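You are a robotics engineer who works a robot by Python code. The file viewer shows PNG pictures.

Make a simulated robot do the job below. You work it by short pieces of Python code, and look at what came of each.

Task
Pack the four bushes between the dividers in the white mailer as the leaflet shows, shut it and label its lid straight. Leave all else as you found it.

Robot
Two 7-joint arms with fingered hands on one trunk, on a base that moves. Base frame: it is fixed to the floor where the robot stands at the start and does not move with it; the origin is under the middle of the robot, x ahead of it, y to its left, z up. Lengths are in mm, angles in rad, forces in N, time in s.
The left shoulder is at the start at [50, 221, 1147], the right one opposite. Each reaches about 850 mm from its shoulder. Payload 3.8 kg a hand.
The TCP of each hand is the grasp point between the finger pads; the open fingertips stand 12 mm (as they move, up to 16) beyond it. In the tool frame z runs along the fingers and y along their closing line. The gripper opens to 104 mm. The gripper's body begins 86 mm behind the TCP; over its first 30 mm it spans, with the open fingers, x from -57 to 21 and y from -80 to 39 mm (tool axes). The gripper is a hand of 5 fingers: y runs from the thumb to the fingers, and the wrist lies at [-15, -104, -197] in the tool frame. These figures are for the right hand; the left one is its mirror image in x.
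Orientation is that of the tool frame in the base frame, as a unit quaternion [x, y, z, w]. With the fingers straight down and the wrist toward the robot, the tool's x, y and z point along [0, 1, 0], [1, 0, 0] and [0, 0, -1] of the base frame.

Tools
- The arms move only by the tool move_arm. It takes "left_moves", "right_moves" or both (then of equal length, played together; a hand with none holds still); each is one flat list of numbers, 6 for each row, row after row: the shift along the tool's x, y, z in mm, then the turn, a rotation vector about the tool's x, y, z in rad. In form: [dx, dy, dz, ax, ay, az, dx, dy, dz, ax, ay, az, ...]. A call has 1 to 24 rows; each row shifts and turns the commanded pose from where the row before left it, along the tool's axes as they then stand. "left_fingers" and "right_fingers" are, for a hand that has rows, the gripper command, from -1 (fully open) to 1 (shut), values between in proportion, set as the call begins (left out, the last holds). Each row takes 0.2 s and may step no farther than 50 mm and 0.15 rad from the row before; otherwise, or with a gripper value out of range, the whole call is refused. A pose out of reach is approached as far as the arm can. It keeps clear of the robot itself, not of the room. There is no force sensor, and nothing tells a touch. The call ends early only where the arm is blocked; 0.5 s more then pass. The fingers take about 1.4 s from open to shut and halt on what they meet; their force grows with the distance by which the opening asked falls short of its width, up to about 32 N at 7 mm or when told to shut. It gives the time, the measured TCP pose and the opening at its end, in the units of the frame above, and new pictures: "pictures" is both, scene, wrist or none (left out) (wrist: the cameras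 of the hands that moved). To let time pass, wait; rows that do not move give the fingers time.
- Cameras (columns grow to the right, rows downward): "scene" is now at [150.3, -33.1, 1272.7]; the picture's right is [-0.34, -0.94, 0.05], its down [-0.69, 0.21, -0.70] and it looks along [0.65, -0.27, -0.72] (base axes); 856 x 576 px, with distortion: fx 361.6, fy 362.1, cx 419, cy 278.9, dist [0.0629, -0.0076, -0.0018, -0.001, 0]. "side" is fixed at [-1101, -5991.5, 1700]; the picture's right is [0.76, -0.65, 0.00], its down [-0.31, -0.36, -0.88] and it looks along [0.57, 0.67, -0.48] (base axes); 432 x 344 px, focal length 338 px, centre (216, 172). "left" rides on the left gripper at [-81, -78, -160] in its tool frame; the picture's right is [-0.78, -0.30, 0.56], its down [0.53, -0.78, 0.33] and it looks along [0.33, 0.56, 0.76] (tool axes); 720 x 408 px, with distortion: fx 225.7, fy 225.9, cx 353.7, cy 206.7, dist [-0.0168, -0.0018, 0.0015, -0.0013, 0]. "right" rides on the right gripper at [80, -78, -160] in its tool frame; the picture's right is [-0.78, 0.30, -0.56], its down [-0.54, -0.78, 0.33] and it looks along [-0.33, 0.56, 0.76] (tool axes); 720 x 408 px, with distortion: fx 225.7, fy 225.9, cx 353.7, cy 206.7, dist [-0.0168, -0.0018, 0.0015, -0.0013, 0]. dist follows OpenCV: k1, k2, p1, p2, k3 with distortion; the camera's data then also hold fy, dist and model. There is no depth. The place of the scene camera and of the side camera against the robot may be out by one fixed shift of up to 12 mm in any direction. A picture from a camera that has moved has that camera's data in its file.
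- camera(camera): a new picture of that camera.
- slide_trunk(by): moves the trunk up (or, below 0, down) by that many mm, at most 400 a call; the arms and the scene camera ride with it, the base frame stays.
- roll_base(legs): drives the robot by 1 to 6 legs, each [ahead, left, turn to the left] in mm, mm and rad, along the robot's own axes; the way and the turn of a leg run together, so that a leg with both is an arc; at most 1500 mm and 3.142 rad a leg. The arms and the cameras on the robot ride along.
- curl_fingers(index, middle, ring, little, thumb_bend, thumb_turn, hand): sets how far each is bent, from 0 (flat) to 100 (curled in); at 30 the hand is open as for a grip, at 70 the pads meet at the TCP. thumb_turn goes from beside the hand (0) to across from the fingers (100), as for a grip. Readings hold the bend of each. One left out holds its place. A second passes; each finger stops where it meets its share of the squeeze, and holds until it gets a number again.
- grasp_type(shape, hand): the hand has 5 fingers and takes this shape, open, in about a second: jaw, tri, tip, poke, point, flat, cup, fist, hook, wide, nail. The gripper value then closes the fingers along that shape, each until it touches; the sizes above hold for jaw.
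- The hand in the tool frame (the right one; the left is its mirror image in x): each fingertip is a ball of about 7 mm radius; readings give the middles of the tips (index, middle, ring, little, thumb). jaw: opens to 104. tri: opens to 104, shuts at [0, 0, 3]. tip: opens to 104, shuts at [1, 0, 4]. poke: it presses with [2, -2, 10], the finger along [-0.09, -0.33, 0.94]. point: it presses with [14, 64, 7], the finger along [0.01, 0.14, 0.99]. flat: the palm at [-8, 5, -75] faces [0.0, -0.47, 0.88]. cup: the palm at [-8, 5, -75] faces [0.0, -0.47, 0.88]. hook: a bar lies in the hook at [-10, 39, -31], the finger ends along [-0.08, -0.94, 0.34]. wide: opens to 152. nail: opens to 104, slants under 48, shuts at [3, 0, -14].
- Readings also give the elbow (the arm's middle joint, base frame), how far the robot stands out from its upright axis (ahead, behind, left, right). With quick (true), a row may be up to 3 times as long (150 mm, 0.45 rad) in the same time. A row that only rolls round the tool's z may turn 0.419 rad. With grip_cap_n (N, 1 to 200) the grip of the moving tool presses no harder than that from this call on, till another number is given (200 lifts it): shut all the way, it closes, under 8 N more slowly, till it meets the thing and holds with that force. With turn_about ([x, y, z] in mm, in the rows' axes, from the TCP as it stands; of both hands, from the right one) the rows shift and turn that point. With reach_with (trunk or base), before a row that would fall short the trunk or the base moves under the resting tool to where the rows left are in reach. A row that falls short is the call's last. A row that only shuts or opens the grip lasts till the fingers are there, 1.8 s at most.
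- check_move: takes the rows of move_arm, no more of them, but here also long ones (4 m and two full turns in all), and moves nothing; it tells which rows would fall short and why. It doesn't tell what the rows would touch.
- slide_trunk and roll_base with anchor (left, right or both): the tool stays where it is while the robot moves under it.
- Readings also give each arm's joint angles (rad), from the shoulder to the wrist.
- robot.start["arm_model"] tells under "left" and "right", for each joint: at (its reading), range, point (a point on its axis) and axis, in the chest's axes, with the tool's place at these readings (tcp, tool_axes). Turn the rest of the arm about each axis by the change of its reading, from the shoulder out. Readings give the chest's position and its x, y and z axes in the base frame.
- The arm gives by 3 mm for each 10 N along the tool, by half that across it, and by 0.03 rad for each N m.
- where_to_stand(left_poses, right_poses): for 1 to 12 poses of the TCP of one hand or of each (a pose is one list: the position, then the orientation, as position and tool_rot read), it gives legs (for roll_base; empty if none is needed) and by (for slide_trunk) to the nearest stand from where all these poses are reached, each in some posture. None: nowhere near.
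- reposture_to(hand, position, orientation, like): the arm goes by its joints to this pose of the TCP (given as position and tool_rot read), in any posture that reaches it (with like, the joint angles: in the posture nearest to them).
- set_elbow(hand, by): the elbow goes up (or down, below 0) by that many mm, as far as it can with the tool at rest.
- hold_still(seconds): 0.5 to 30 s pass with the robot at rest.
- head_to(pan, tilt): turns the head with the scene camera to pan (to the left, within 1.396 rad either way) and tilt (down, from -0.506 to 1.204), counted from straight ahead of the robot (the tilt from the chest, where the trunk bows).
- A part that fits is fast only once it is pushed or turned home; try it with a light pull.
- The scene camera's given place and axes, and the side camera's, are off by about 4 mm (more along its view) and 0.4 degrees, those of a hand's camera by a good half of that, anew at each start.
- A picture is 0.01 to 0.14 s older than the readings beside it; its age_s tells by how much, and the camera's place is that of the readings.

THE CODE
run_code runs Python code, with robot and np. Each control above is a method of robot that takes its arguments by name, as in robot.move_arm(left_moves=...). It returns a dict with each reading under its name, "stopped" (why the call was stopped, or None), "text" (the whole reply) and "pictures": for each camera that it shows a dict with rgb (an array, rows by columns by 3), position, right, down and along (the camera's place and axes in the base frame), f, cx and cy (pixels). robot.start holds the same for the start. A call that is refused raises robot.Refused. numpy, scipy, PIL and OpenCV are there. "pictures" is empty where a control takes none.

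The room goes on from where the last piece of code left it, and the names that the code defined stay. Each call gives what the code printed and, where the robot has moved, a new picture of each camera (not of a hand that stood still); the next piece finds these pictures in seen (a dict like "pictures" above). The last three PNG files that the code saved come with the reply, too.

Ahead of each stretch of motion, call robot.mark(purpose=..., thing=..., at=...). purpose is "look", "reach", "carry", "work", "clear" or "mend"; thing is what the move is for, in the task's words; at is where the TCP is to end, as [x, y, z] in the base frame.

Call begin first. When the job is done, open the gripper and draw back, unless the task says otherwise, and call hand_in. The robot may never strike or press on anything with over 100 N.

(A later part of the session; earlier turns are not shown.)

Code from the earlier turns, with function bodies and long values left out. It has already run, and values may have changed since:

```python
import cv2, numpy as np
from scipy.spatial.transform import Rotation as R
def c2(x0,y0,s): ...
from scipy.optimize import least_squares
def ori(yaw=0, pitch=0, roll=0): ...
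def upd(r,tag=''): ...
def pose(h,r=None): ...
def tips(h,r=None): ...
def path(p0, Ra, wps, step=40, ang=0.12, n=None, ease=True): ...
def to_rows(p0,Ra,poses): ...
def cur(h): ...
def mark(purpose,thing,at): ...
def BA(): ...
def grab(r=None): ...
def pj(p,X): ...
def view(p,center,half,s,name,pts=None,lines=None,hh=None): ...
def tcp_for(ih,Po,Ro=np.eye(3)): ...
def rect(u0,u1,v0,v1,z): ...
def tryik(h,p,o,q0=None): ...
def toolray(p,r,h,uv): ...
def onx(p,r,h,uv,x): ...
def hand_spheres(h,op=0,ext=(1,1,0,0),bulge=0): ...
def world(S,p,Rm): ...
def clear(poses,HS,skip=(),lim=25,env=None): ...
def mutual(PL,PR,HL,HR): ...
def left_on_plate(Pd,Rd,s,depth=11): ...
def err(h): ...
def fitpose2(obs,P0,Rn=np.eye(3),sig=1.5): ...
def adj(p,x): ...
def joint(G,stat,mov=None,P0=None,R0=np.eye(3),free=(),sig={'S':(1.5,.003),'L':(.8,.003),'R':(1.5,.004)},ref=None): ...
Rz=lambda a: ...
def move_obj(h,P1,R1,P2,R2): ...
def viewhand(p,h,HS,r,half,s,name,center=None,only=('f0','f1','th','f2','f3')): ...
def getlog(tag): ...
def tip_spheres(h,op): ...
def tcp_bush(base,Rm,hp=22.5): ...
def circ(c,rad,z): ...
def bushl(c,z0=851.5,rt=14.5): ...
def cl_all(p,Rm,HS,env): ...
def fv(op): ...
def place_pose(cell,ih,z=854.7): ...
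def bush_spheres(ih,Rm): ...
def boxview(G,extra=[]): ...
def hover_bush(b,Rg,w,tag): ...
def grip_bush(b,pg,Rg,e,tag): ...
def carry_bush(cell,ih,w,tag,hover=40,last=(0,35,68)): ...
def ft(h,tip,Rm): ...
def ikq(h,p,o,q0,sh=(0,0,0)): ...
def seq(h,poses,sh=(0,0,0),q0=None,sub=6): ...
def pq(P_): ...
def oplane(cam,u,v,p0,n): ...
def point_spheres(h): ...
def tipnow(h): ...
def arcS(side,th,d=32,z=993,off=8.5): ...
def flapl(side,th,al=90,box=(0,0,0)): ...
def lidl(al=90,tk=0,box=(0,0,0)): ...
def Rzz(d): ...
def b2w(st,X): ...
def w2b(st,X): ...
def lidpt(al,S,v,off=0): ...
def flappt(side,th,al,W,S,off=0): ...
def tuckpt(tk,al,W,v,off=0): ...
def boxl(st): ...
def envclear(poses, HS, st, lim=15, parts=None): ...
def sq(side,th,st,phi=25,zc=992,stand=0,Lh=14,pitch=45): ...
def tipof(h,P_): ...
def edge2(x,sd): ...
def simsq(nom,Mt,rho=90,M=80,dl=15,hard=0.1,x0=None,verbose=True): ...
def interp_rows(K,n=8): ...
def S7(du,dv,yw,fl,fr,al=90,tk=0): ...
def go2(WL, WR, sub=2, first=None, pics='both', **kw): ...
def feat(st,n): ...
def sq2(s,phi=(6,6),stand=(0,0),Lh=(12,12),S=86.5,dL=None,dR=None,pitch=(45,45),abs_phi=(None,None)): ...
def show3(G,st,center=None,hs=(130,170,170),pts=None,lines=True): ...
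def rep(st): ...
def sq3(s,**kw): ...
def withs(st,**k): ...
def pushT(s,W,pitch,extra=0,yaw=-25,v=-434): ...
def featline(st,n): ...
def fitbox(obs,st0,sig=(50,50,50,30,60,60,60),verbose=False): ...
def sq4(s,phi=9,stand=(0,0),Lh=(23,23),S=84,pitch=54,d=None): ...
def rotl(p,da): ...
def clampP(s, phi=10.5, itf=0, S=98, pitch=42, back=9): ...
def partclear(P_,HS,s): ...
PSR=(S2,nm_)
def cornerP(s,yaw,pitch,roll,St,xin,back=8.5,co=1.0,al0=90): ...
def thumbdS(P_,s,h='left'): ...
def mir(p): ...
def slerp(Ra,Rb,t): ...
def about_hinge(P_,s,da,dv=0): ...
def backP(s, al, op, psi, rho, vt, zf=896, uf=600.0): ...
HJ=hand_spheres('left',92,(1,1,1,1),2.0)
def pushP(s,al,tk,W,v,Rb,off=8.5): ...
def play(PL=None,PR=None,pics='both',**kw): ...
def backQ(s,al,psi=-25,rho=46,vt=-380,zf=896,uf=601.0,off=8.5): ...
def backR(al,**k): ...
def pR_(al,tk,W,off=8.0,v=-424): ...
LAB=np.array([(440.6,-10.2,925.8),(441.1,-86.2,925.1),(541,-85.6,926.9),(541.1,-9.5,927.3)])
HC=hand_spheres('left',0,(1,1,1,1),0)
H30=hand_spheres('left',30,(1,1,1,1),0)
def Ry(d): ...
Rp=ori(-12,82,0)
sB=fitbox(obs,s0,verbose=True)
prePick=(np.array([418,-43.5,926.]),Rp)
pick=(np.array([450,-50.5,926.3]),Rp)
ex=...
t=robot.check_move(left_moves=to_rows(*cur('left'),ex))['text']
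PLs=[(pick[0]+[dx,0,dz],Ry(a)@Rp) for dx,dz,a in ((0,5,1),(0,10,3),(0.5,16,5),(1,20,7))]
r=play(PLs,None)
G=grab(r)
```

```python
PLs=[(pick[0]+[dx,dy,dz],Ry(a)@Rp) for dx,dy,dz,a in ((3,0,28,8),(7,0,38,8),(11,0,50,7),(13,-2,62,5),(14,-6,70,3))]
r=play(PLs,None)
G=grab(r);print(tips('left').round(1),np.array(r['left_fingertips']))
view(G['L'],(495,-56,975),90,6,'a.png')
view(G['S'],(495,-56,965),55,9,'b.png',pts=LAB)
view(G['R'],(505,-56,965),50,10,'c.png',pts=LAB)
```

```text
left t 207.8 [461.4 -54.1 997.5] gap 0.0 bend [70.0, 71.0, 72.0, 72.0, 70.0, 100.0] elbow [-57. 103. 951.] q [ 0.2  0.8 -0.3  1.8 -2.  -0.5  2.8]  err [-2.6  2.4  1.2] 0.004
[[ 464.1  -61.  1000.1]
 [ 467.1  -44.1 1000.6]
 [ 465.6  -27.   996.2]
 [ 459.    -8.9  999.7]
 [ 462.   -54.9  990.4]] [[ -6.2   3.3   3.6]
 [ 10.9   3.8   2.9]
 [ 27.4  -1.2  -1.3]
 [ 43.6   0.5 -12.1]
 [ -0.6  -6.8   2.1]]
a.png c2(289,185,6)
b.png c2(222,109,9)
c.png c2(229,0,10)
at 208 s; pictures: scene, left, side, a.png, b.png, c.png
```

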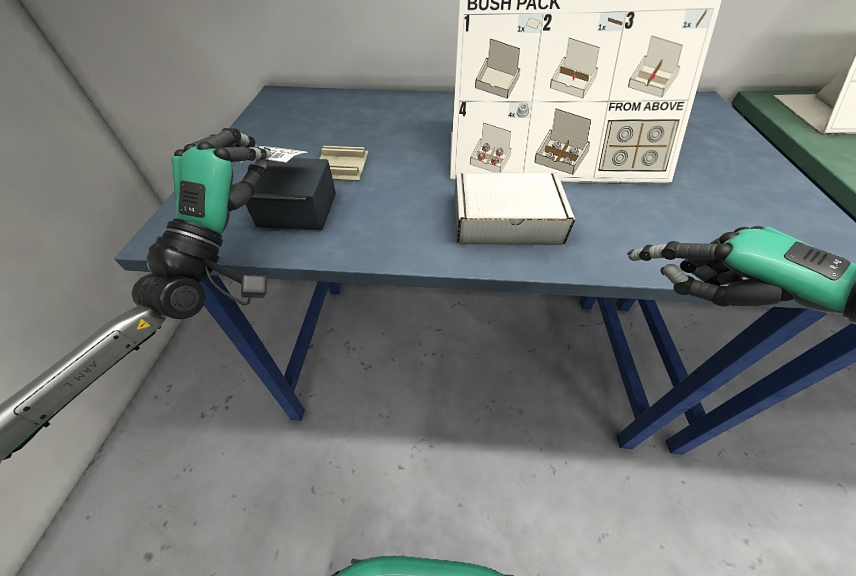

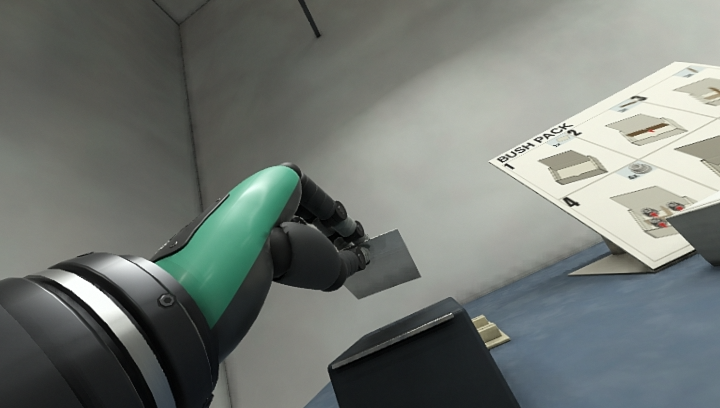

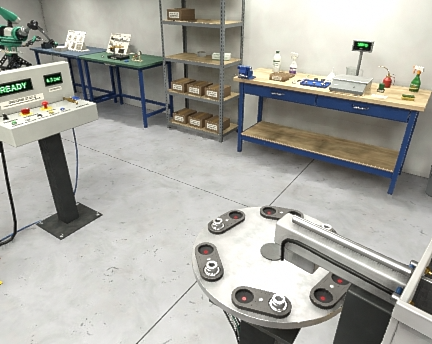

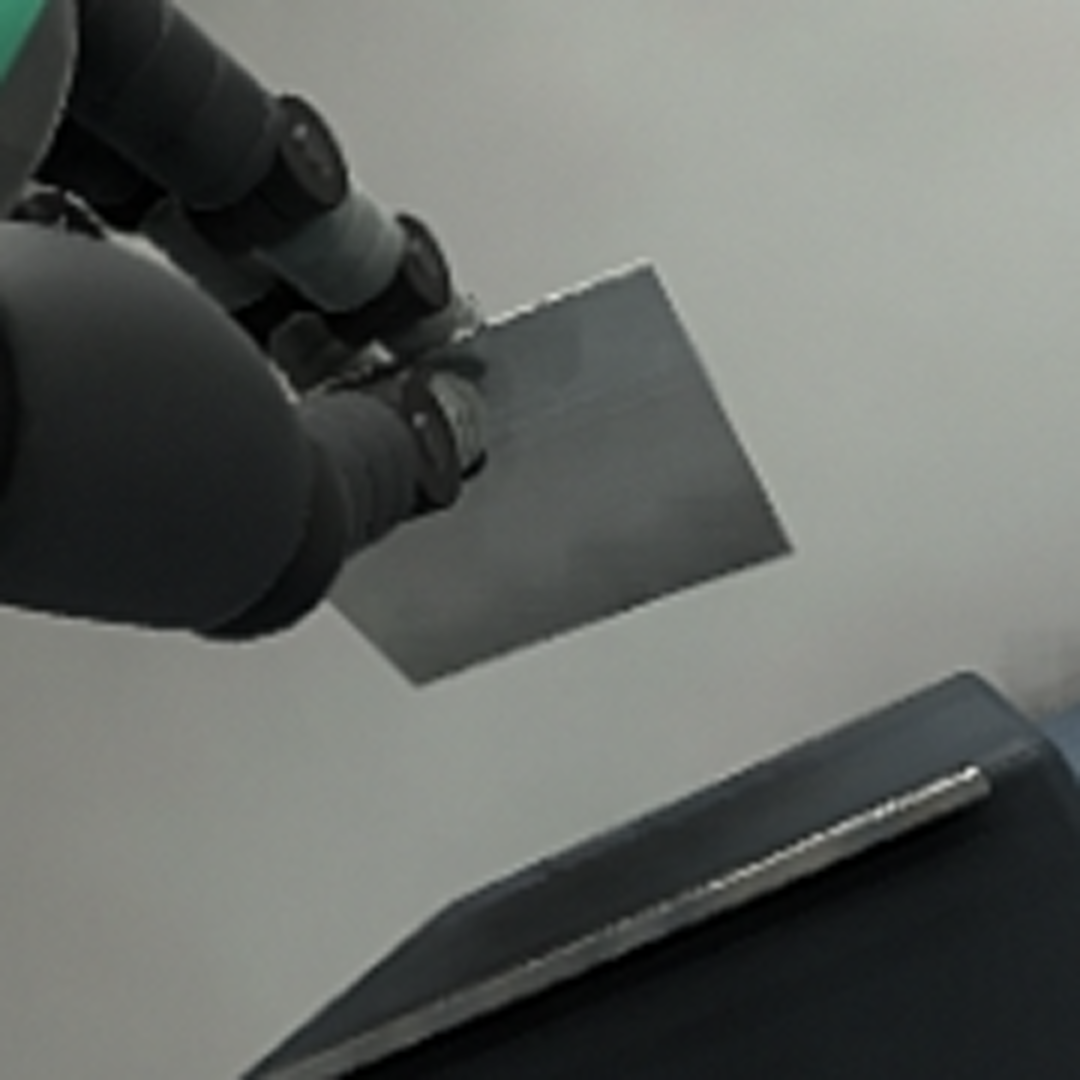

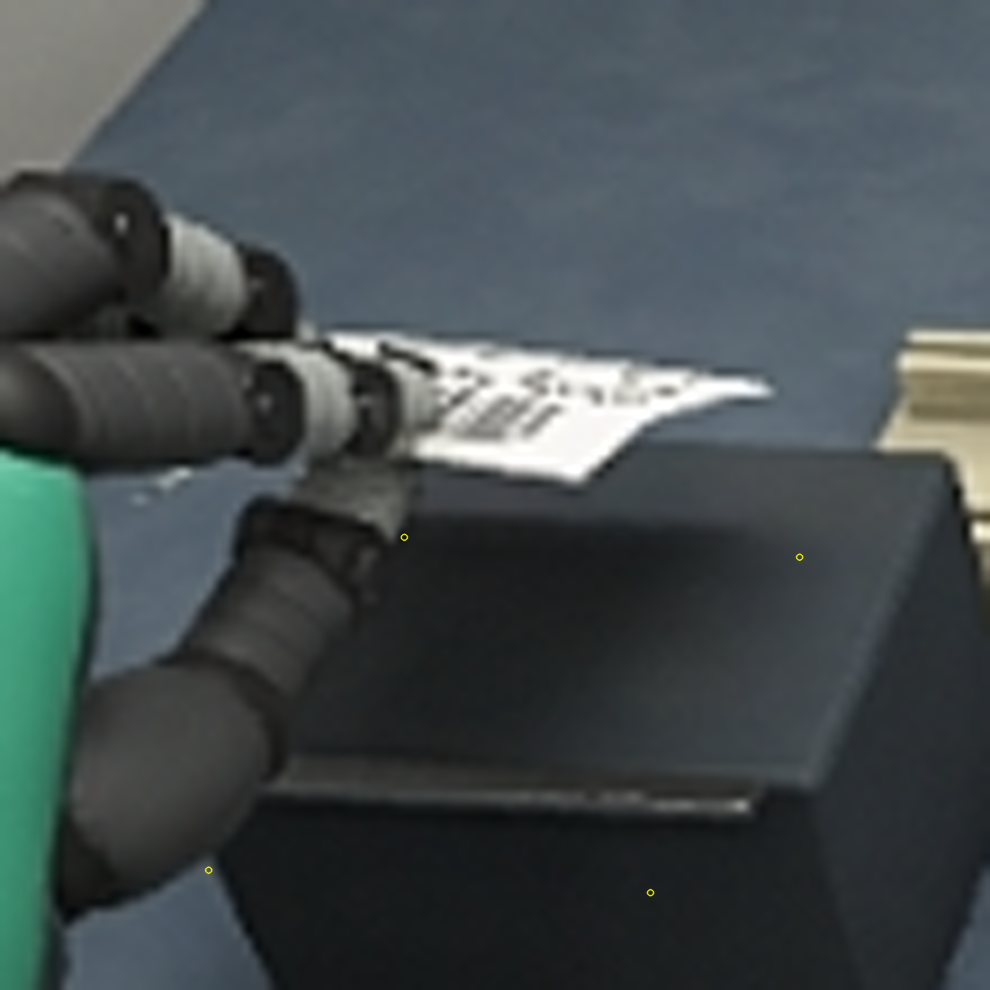

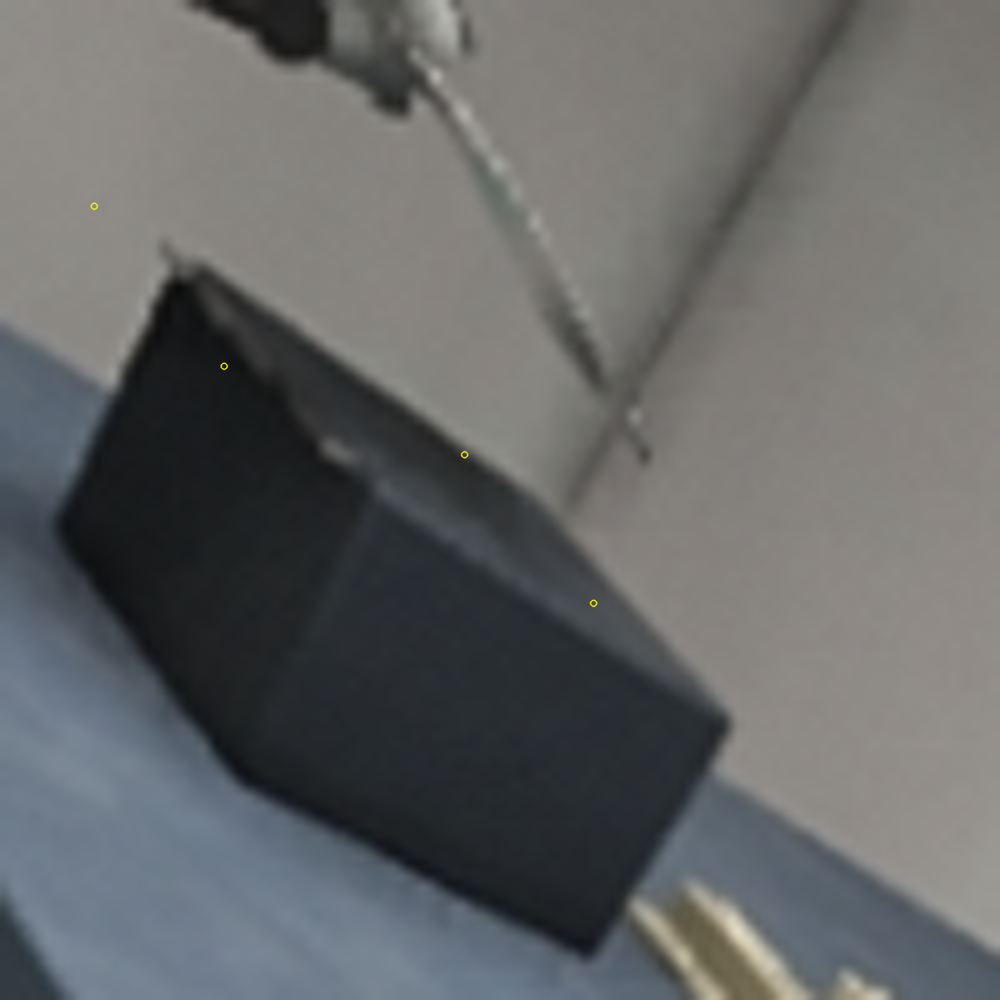

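```python
a=c2(289,185,6);b=c2(222,109,9);c=c2(229,0,10)
def labpts(x,sw):
    # x: centre of near edge(3), yaw, droop0, roll (deg), bend near, bend far ; sw: list of (s along, w to the left)
    ss=np.linspace(0,100,51);th=np.radians(x[6]*np.clip((ss-10)/35,0,1)+x[7]*np.clip((ss-45)/55,0,1))
    cu=np.r_[0,np.cumsum(np.cos((th[1:]+th[:-1])/2))*2];cz=-np.r_[0,np.cumsum(np.sin((th[1:]+th[:-1])/2))*2]
    Rl=R.from_euler('ZXY',[x[3],x[5],x[4]],degrees=True).as_matrix();sw=np.array(sw,float)
    return np.array(x[:3])+np.c_[np.interp(sw[:,0],ss,cu),sw[:,1],np.interp(sw[:,0],ss,cz)]@Rl.T
CN={'NR':(0,-38),'NL':(0,38),'FR':(100,-38),'FL':(100,38)}
ED={'eR':[(t,-38) for t in np.linspace(0,100,30)],'eL':[(t,38) for t in np.linspace(0,100,30)],'eN':[(0,t) for t in np.linspace(-38,38,20)],'eF':[(100,t) for t in np.linspace(-38,38,20)]}
def fitlab(obs,x0,sig=(30,30,30,20,30,20,25,15),shs={'S':1.5,'L':1.2,'R':2.0}):
    ks=list(obs);x0=np.array(x0,float)
    def f(x):
        res=[]
        for i,k in enumerate(ks):
            cam,d=obs[k];sh=x[8+2*i:10+2*i]
            for n,uv in d.items():
                if n in CN: res.append((pj(cam,labpts(x,[CN[n]]))[0]+sh-uv)/0.4)
                else:
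                    q=pj(cam,labpts(x,ED[n[:2]]))+sh;j=min(len(q)-2,np.linalg.norm(q-uv,axis=1).argmin());t=q[j+1]-q[j];t/=np.linalg.norm(t);w=np.array(uv)-q[j]
                    res.append([(t[0]*w[1]-t[1]*w[0])/0.4])
            res.append(sh/shs[k[0]])
        res.append((x[:8]-x0)/np.array(sig));return np.concatenate(res)
    o=least_squares(f,np.r_[x0,np.zeros(2*len(ks))],loss='soft_l1')
    sd=np.sqrt(np.diag(np.linalg.inv(o.jac.T@o.jac)))
    print('label',o.x[:8].round(1),'sd',sd[:8].round(1),'shifts',o.x[8:].round(1),'res',(o.fun*.4).round(1)[:-8]);print({k:labpts(o.x,[v])[0].round(1).tolist() for k,v in CN.items()})
    return o.x[:8]
obs={'L':(G['L'],{'NR':a(650,262),'FR':a(793,549),'FL':a(418,688),'eN1':a(510,320),'eR1':a(720,405),'eL1':a(335,603)}),
'S':(G['S'],{'NR':b(583,482),'FR':b(775,388),'eN1':b(420,458),'eR1':b(645,425),'eR2':b(710,400)}),
'R':(G['R'],{'FR':c(650,465),'eR1':c(535,225),'eR2':c(470,120)})}
xl=fitlab(obs,[454,-54,998,0,20,0,0,0]);P_l=pose('left');print(P_l[0])
def lablines(x): return [labpts(x,ED[k]) for k in ED]
view(G['L'],(495,-56,975),90,6,'a.png',lines=lablines(xl))
view(G['S'],(495,-56,965),55,9,'b.png',lines=lablines(xl))
view(G['R'],(505,-56,965),50,10,'c.png',lines=lablines(xl))
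```

```text
label [454.  -54.1 999.4   0.7  12.5   4.8  10.9   5.3] sd [1.5 0.9 0.9 0.4 2.  0.4 3.7 4. ] shifts [ 0.2 -0.1  0.   0.8 -3.3 -3.4] res [-0.1  0.1 -0.   0.2 -0.  -0.2 -0.1  0.4 -0.2  0.1 -0.  -0.  -0.3  0.1  0.   0.3  0.   0.1  0.   0.2  0.1  0.   0.1 -0.1 -0.7 -0.7]
{'NR': [454.4, -92.0, 996.3], 'NL': [453.6, -16.3, 1002.6], 'FR': [546.8, -87.9, 959.4], 'FL': [545.9, -12.1, 965.7]}
[461.4 -54.1 997.5]
a.png c2(289,185,6)
b.png c2(222,109,9)
c.png c2(229,0,10)
at 208 s; pictures: a.png, b.png, c.png
```

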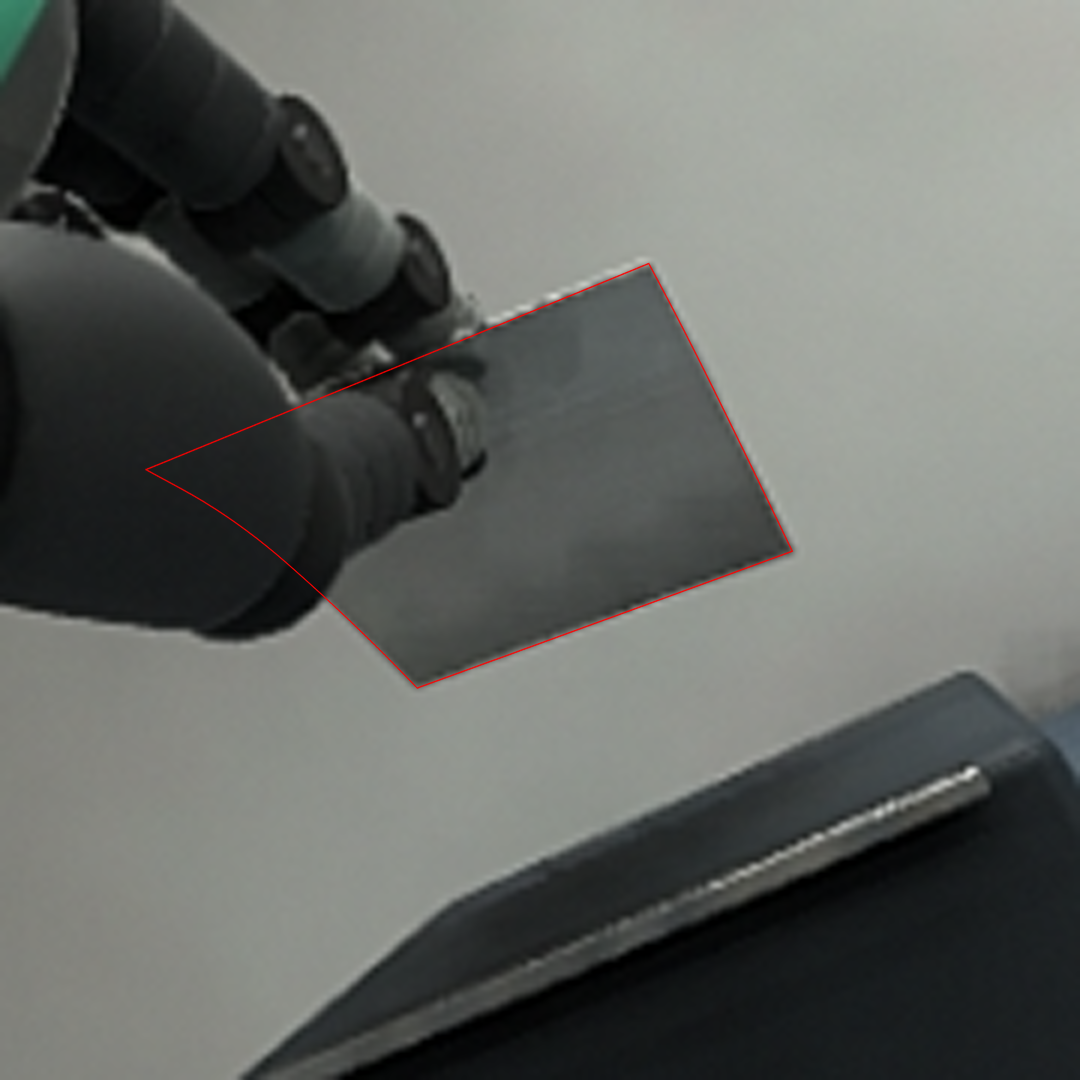

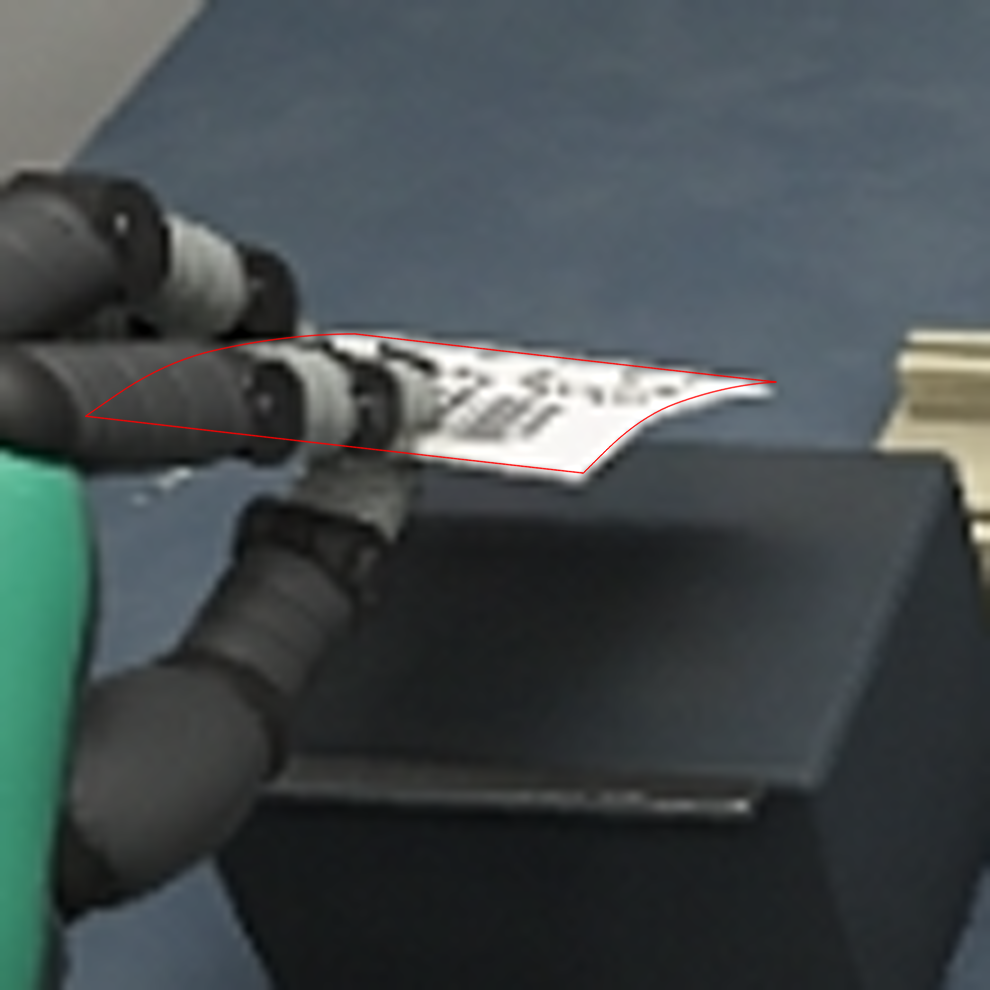

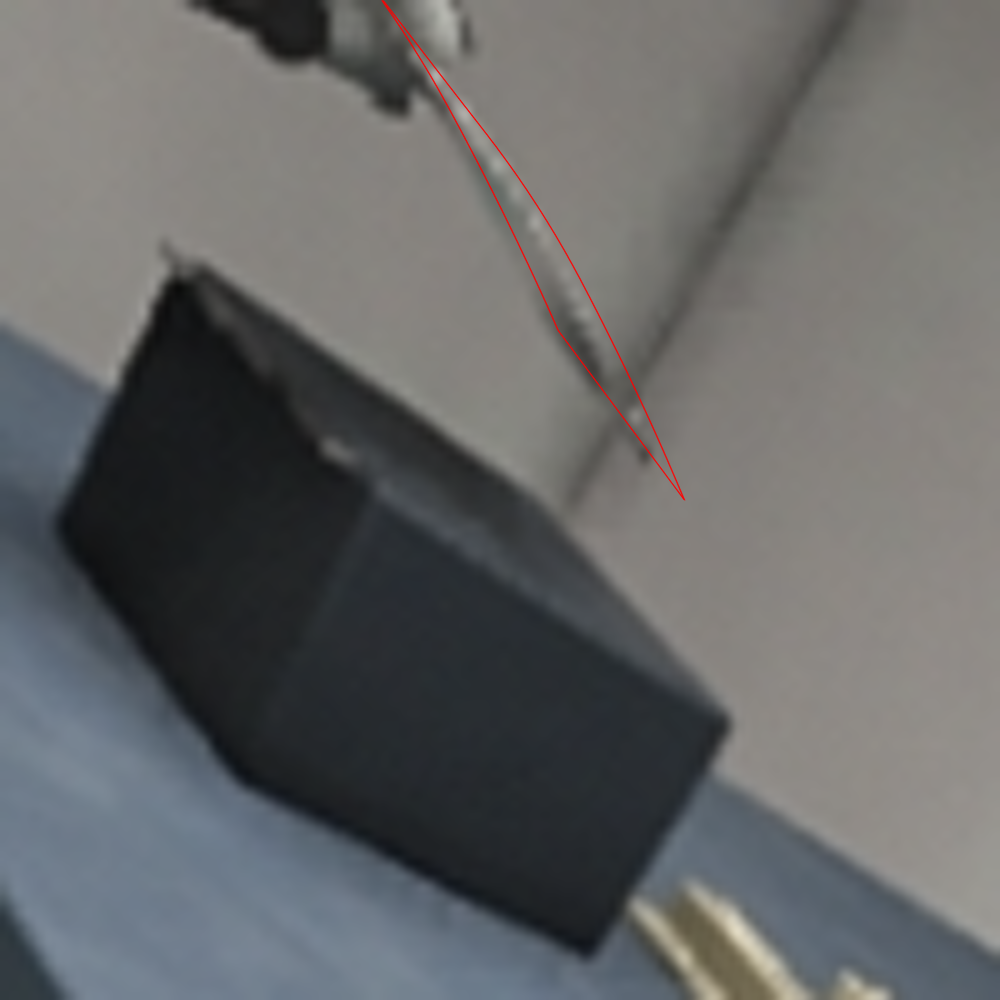

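```python
sB=S7(-7.0,3.0,2.6,90,90,al=0,tk=90)
def Rx(d): return R.from_euler('x',d,degrees=True).as_matrix()
def placeP(x,Pm,h,uf=580,v=-434.4,yaw=None):
    Rc=Rzz(sB[2] if yaw is None else yaw)@Rx(-x[5])@Rzz(-x[3]);F=labpts(x,[(100,0)])[0]
    return (b2w(sB,(uf,v,905+h))-Rc@(F-Pm[0]),Rc@Pm[1])
hov=placeP(xl,P_l,16);print(hov[0],placeP(xl,P_l,0)[0])
mark('reach','label: fingers to smooth it on the lid',(560,-520,950))
r=upd(robot.curl_fingers(middle=30,ring=30,little=30,hand='right'));print(np.array(r['right_fingertips']),r['right_bend'])
```

```text
[ 488.  -433.1  956.1] [ 488.  -433.1  940.1]
[[ 13.8  62.6   0. ]
 [-10.1  -2.1 -32.9]
 [-27.7  -5.3 -40.2]
 [-39.7  -7.4 -47.5]
 [ 17.9  31.1 -27.5]] [28.0, 85.0, 86.0, 87.0, 98.0, 87.0]
at 209 s; pictures: scene, right, side
```

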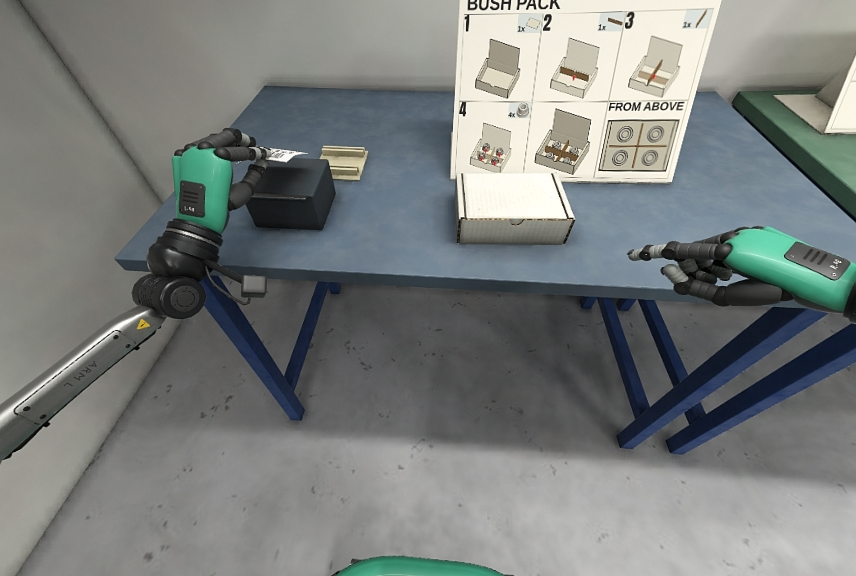

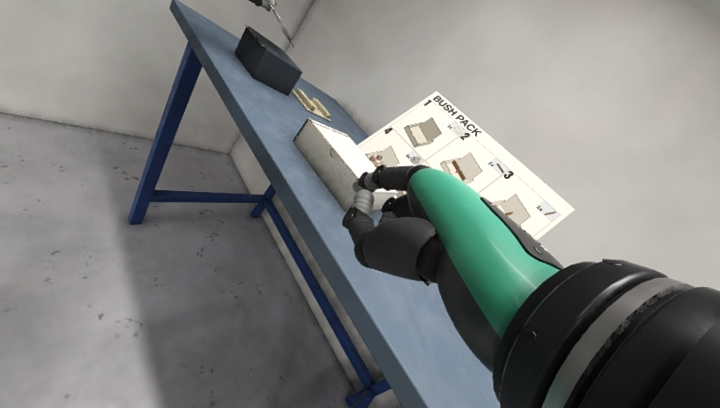

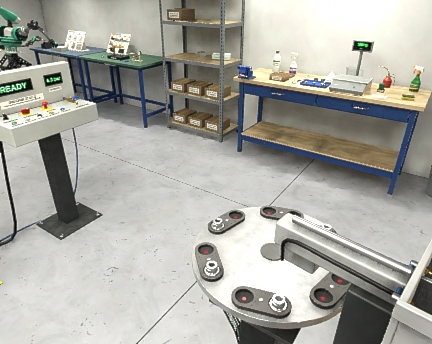

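```python
pL,RL=cur('left');pR,RR=cur('right')
PLs=path(pL,RL,[(np.array([476,-220,1000.]),slerp(RL,hov[1],0.5)),(np.array([487,-395,978.]),hov[1]),hov],step=30,ang=0.1);N=len(PLs)
RS=ori(56,26,0)
hovR=ft('right',(560,-545,965),RS)
PRs=path(pR,RR,[hovR],n=N)
HR4=hand_spheres('right',104,(1,1,1,1),2.5);keep=[i for i,n in enumerate(HR4[1]) if n in('f1','f2','f3')]
kp=[i for i,n in enumerate(PSR[1]) if n not in('f1','f2','f3')]
PS4=(np.r_[PSR[0][kp],HR4[0][keep]],[PSR[1][i] for i in kp]+[HR4[1][i] for i in keep])
print(N,envclear(PLs,HC,sB,lim=25),envclear(PRs,PS4,sB,lim=25),mutual(PLs,PRs,HC,PS4))
pressR=ft('right',(562,-412,912),RS);low=placeP(xl,P_l,-10)
print('press',mutual([low],[pressR],HC,PS4),envclear([pressR],PS4,sB,lim=25))
ck=robot.check_move(left_moves=to_rows(pL,RL,PLs+[low]),right_moves=to_rows(pR,RR,PRs+[pressR]))['text'];print(ck[:300])
if ck.startswith('every'):
    mark('carry','label to the lid of the mailer',low[0])
    r=play(PLs,PRs)
    G=grab(r);print(tips('left').round(1),np.array(r['right_fingertips']),r['right_bend'])
    view(G['L'],(520,-434,925),130,4,'a.png')
    view(G['S'],(520,-434,915),70,7,'b.png')
    view(G['R'],(520,-434,925),100,5,'c.png')
```

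```text
14 {'lid': (21.3, 'th', 13), 'tuck': (21.3, 'th', 13), 'box': (22.0, 'th', 13)} {} (110.5, 'f0', 'tip', 13)
press (28.8, 'th', 'th', 0) {'lid': (-6.3, 'f1', 0), 'flapR': (11.6, 'th', 0), 'box': (-5.3, 'f1', 0)}
every row is in reach
left fingertips at the last pose, as now bent (base frame): [[592.0, -286.0, 934.0], [590.0, -270.0, 935.0], [583.0, -254.0, 929.0], [571.0, -239.0, 930.0], [588.0, -282.0, 924.0]]
right fingertips at the last pose, as now bent (base frame): [[654.0, -242.0, 912.0], [654.0, -31
left t 213.7 [ 487.1 -431.7  957.6] gap 0.0 bend [70.0, 71.0, 72.0, 72.0, 70.0, 100.0] elbow [  61. -140.  908.] q [ 0.7 -0.  -0.9  1.2 -1.8 -0.8  2.1]  err [-0.9  1.4  1.5] 0.005
right t 213.7 [ 540.  -601.1  935.9] gap 27.7 bend [28.0, 30.0, 32.0, 49.0, 100.0, 61.0] elbow [ 126. -707. 1053.] q [ 1.2  0.6 -0.6  0.8 -1.3  1.2  1.9]  err [-0.  -1.5 -1.6] 0.005
[[ 490.1 -438.2  960.8]
 [ 493.1 -421.9  960.3]
 [ 490.1 -405.1  955.4]
 [ 483.  -386.6  956.2]
 [ 488.4 -432.8  950.5]] [[ 13.8  62.6   0. ]
 [-10.2  59.    3.1]
 [-27.3  56.5   0. ]
 [-42.6  37.3 -15.3]
 [ 18.5  30.4 -27.2]] [28.0, 30.0, 32.0, 49.0, 100.0, 61.0]
a.png c2(254,148,4)
b.png c2(445,121,7)
c.png c2(176,37,5)
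at 214 s; pictures: scene, right, left, side, a.png, b.png, c.png
```

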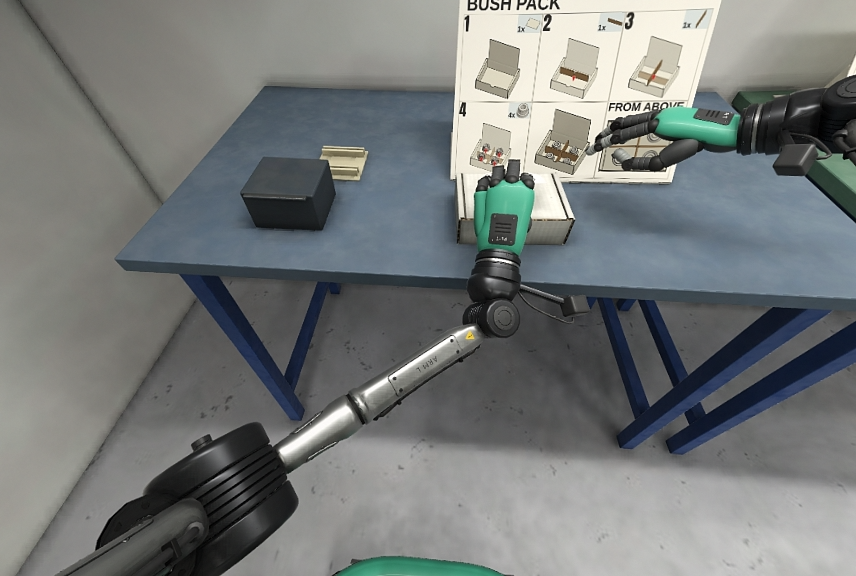

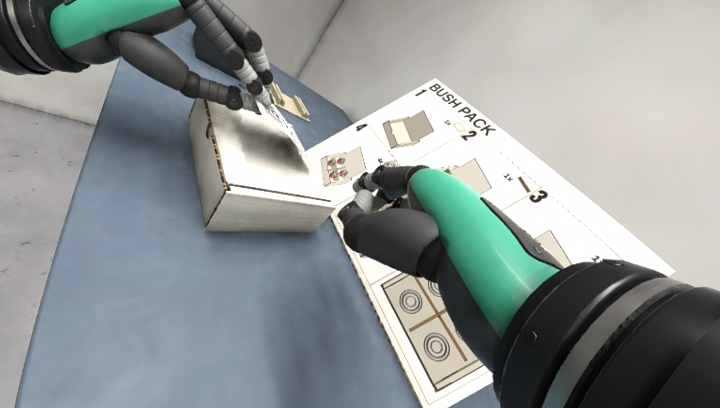

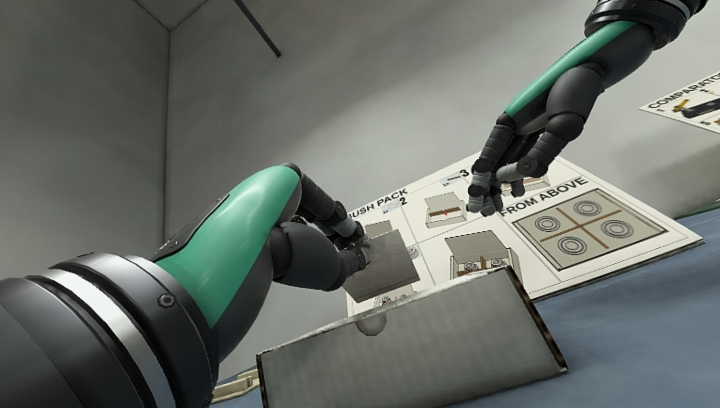

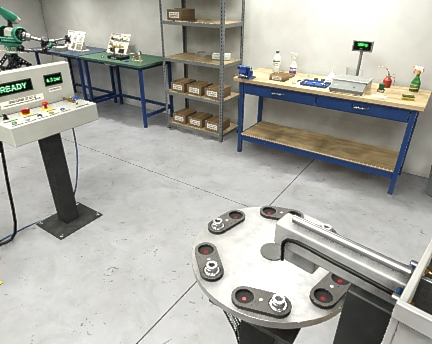

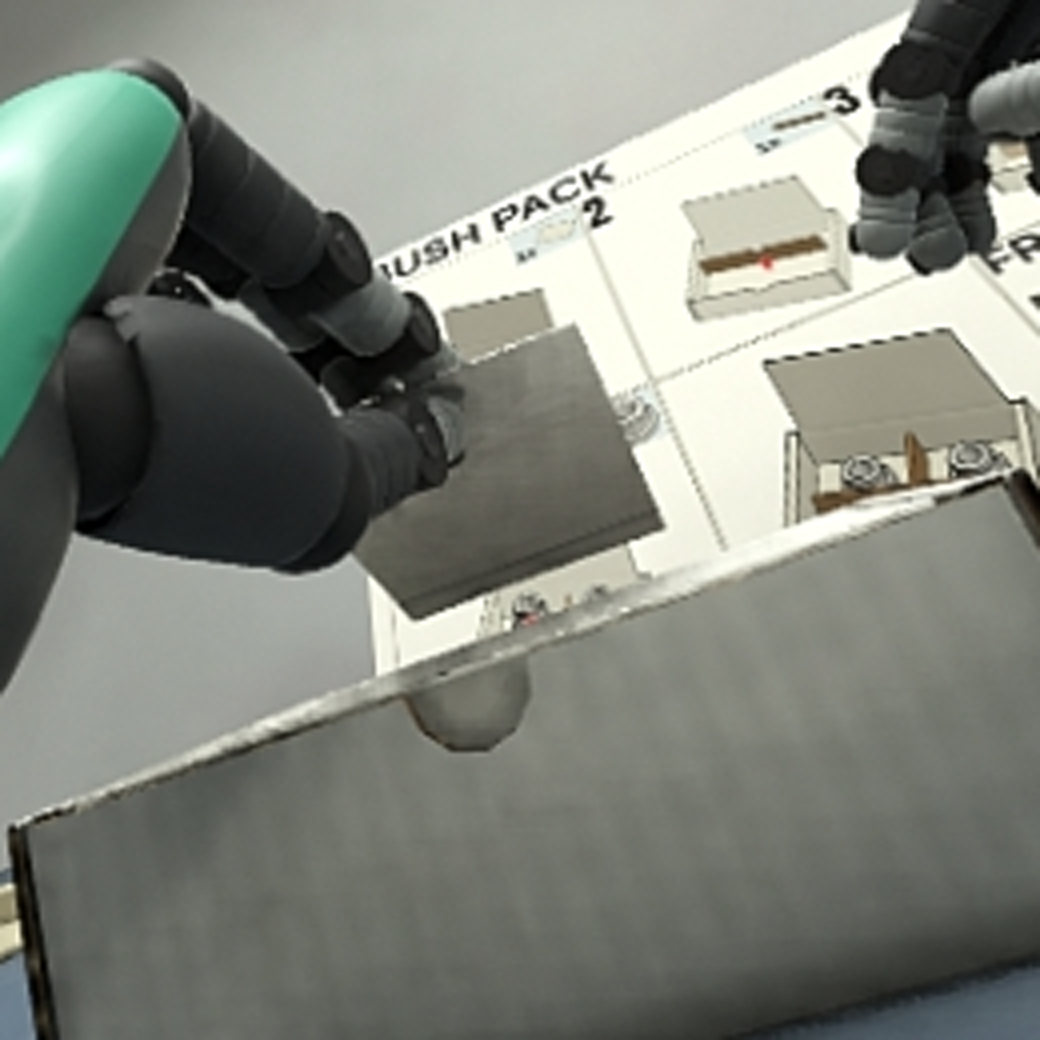

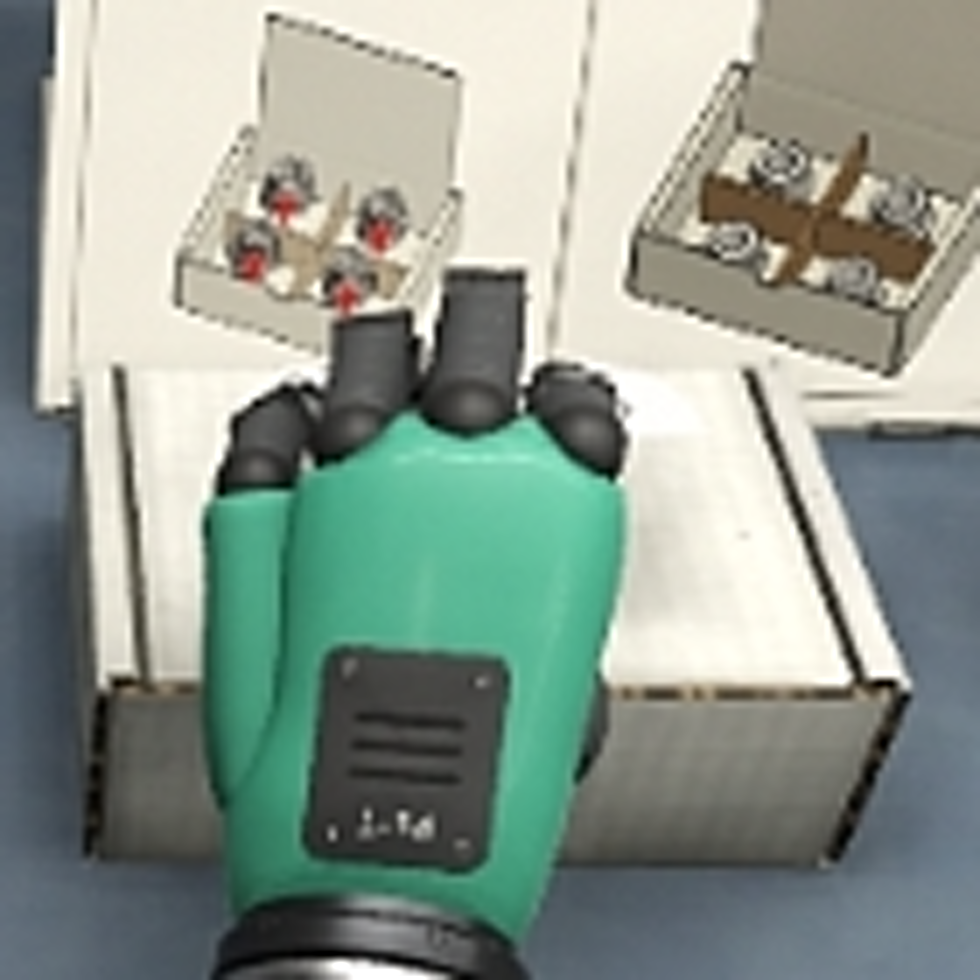

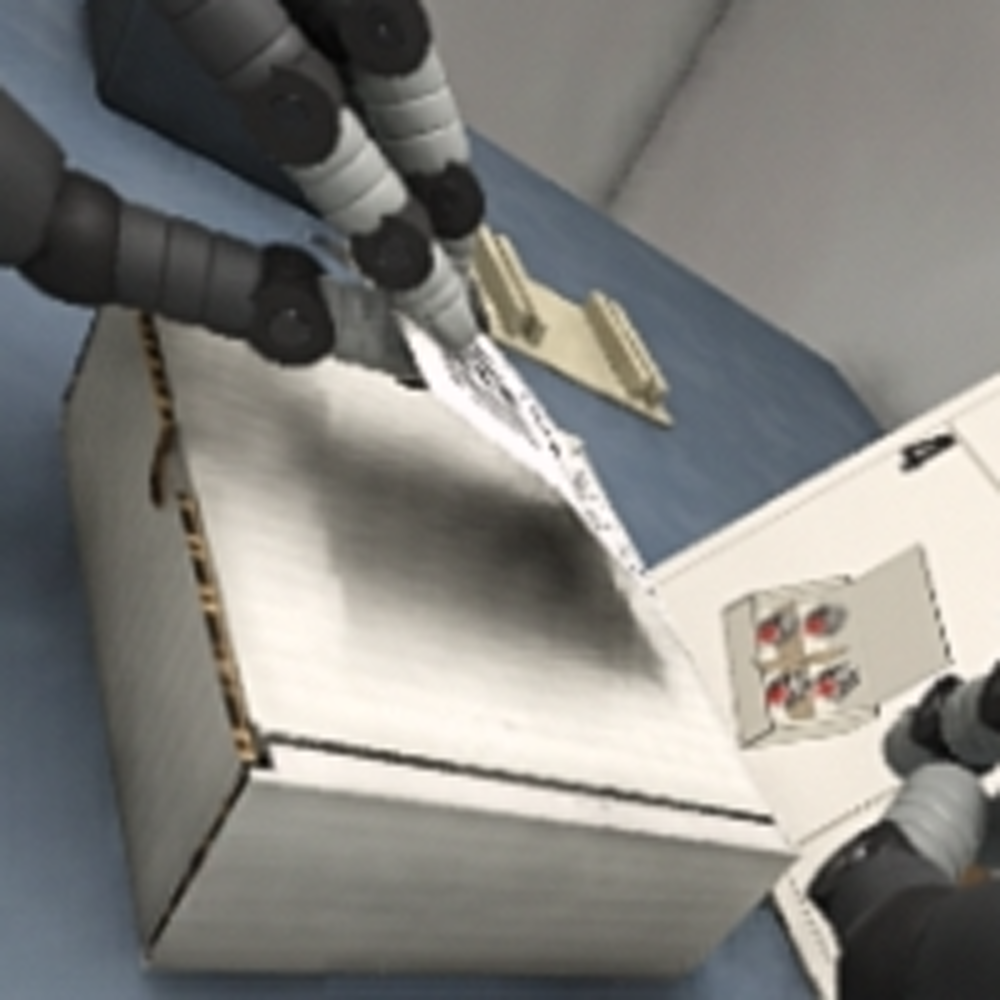

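```python
P_h=pose('left')
def carrylab(x,Pa,Pb):
    Rc=Pb[1]@Pa[1].T;e=R.from_matrix(Rc@R.from_euler('ZXY',[x[3],x[5],x[4]],degrees=True).as_matrix()).as_euler('ZXY',degrees=True)
    return np.r_[Pb[0]+Rc@(x[:3]-Pa[0]),e[0],e[2],e[1],x[6:8]]
xh=carrylab(xl,P_l,P_h);print(xh.round(1))
def enh(p,lo=170,hi=255):
    q=dict(p);q['rgb']=(np.clip((p['rgb'].astype(float)-lo)/(hi-lo),0,1)**1.5*255).astype(np.uint8);return q
pts=labpts(xh,list(CN.values()))
view(enh(G['S'],190),(520,-455,935),32,15,'a.png',pts=pts)
view(enh(G['R'],150),(520,-455,935),50,10,'b.png',pts=pts)
view(G['L'],(480,-440,905),170,3,'c.png',pts=pts,lines=boxl(sB)[:4])
```

```text
[ 479.7 -431.9  959.5    2.8   12.3    0.2   10.9    5.3]
a.png c2(499,149,15)
b.png c2(235,91,10)
c.png c2(219,68,3)
at 214 s; pictures: a.png, b.png, c.png
```

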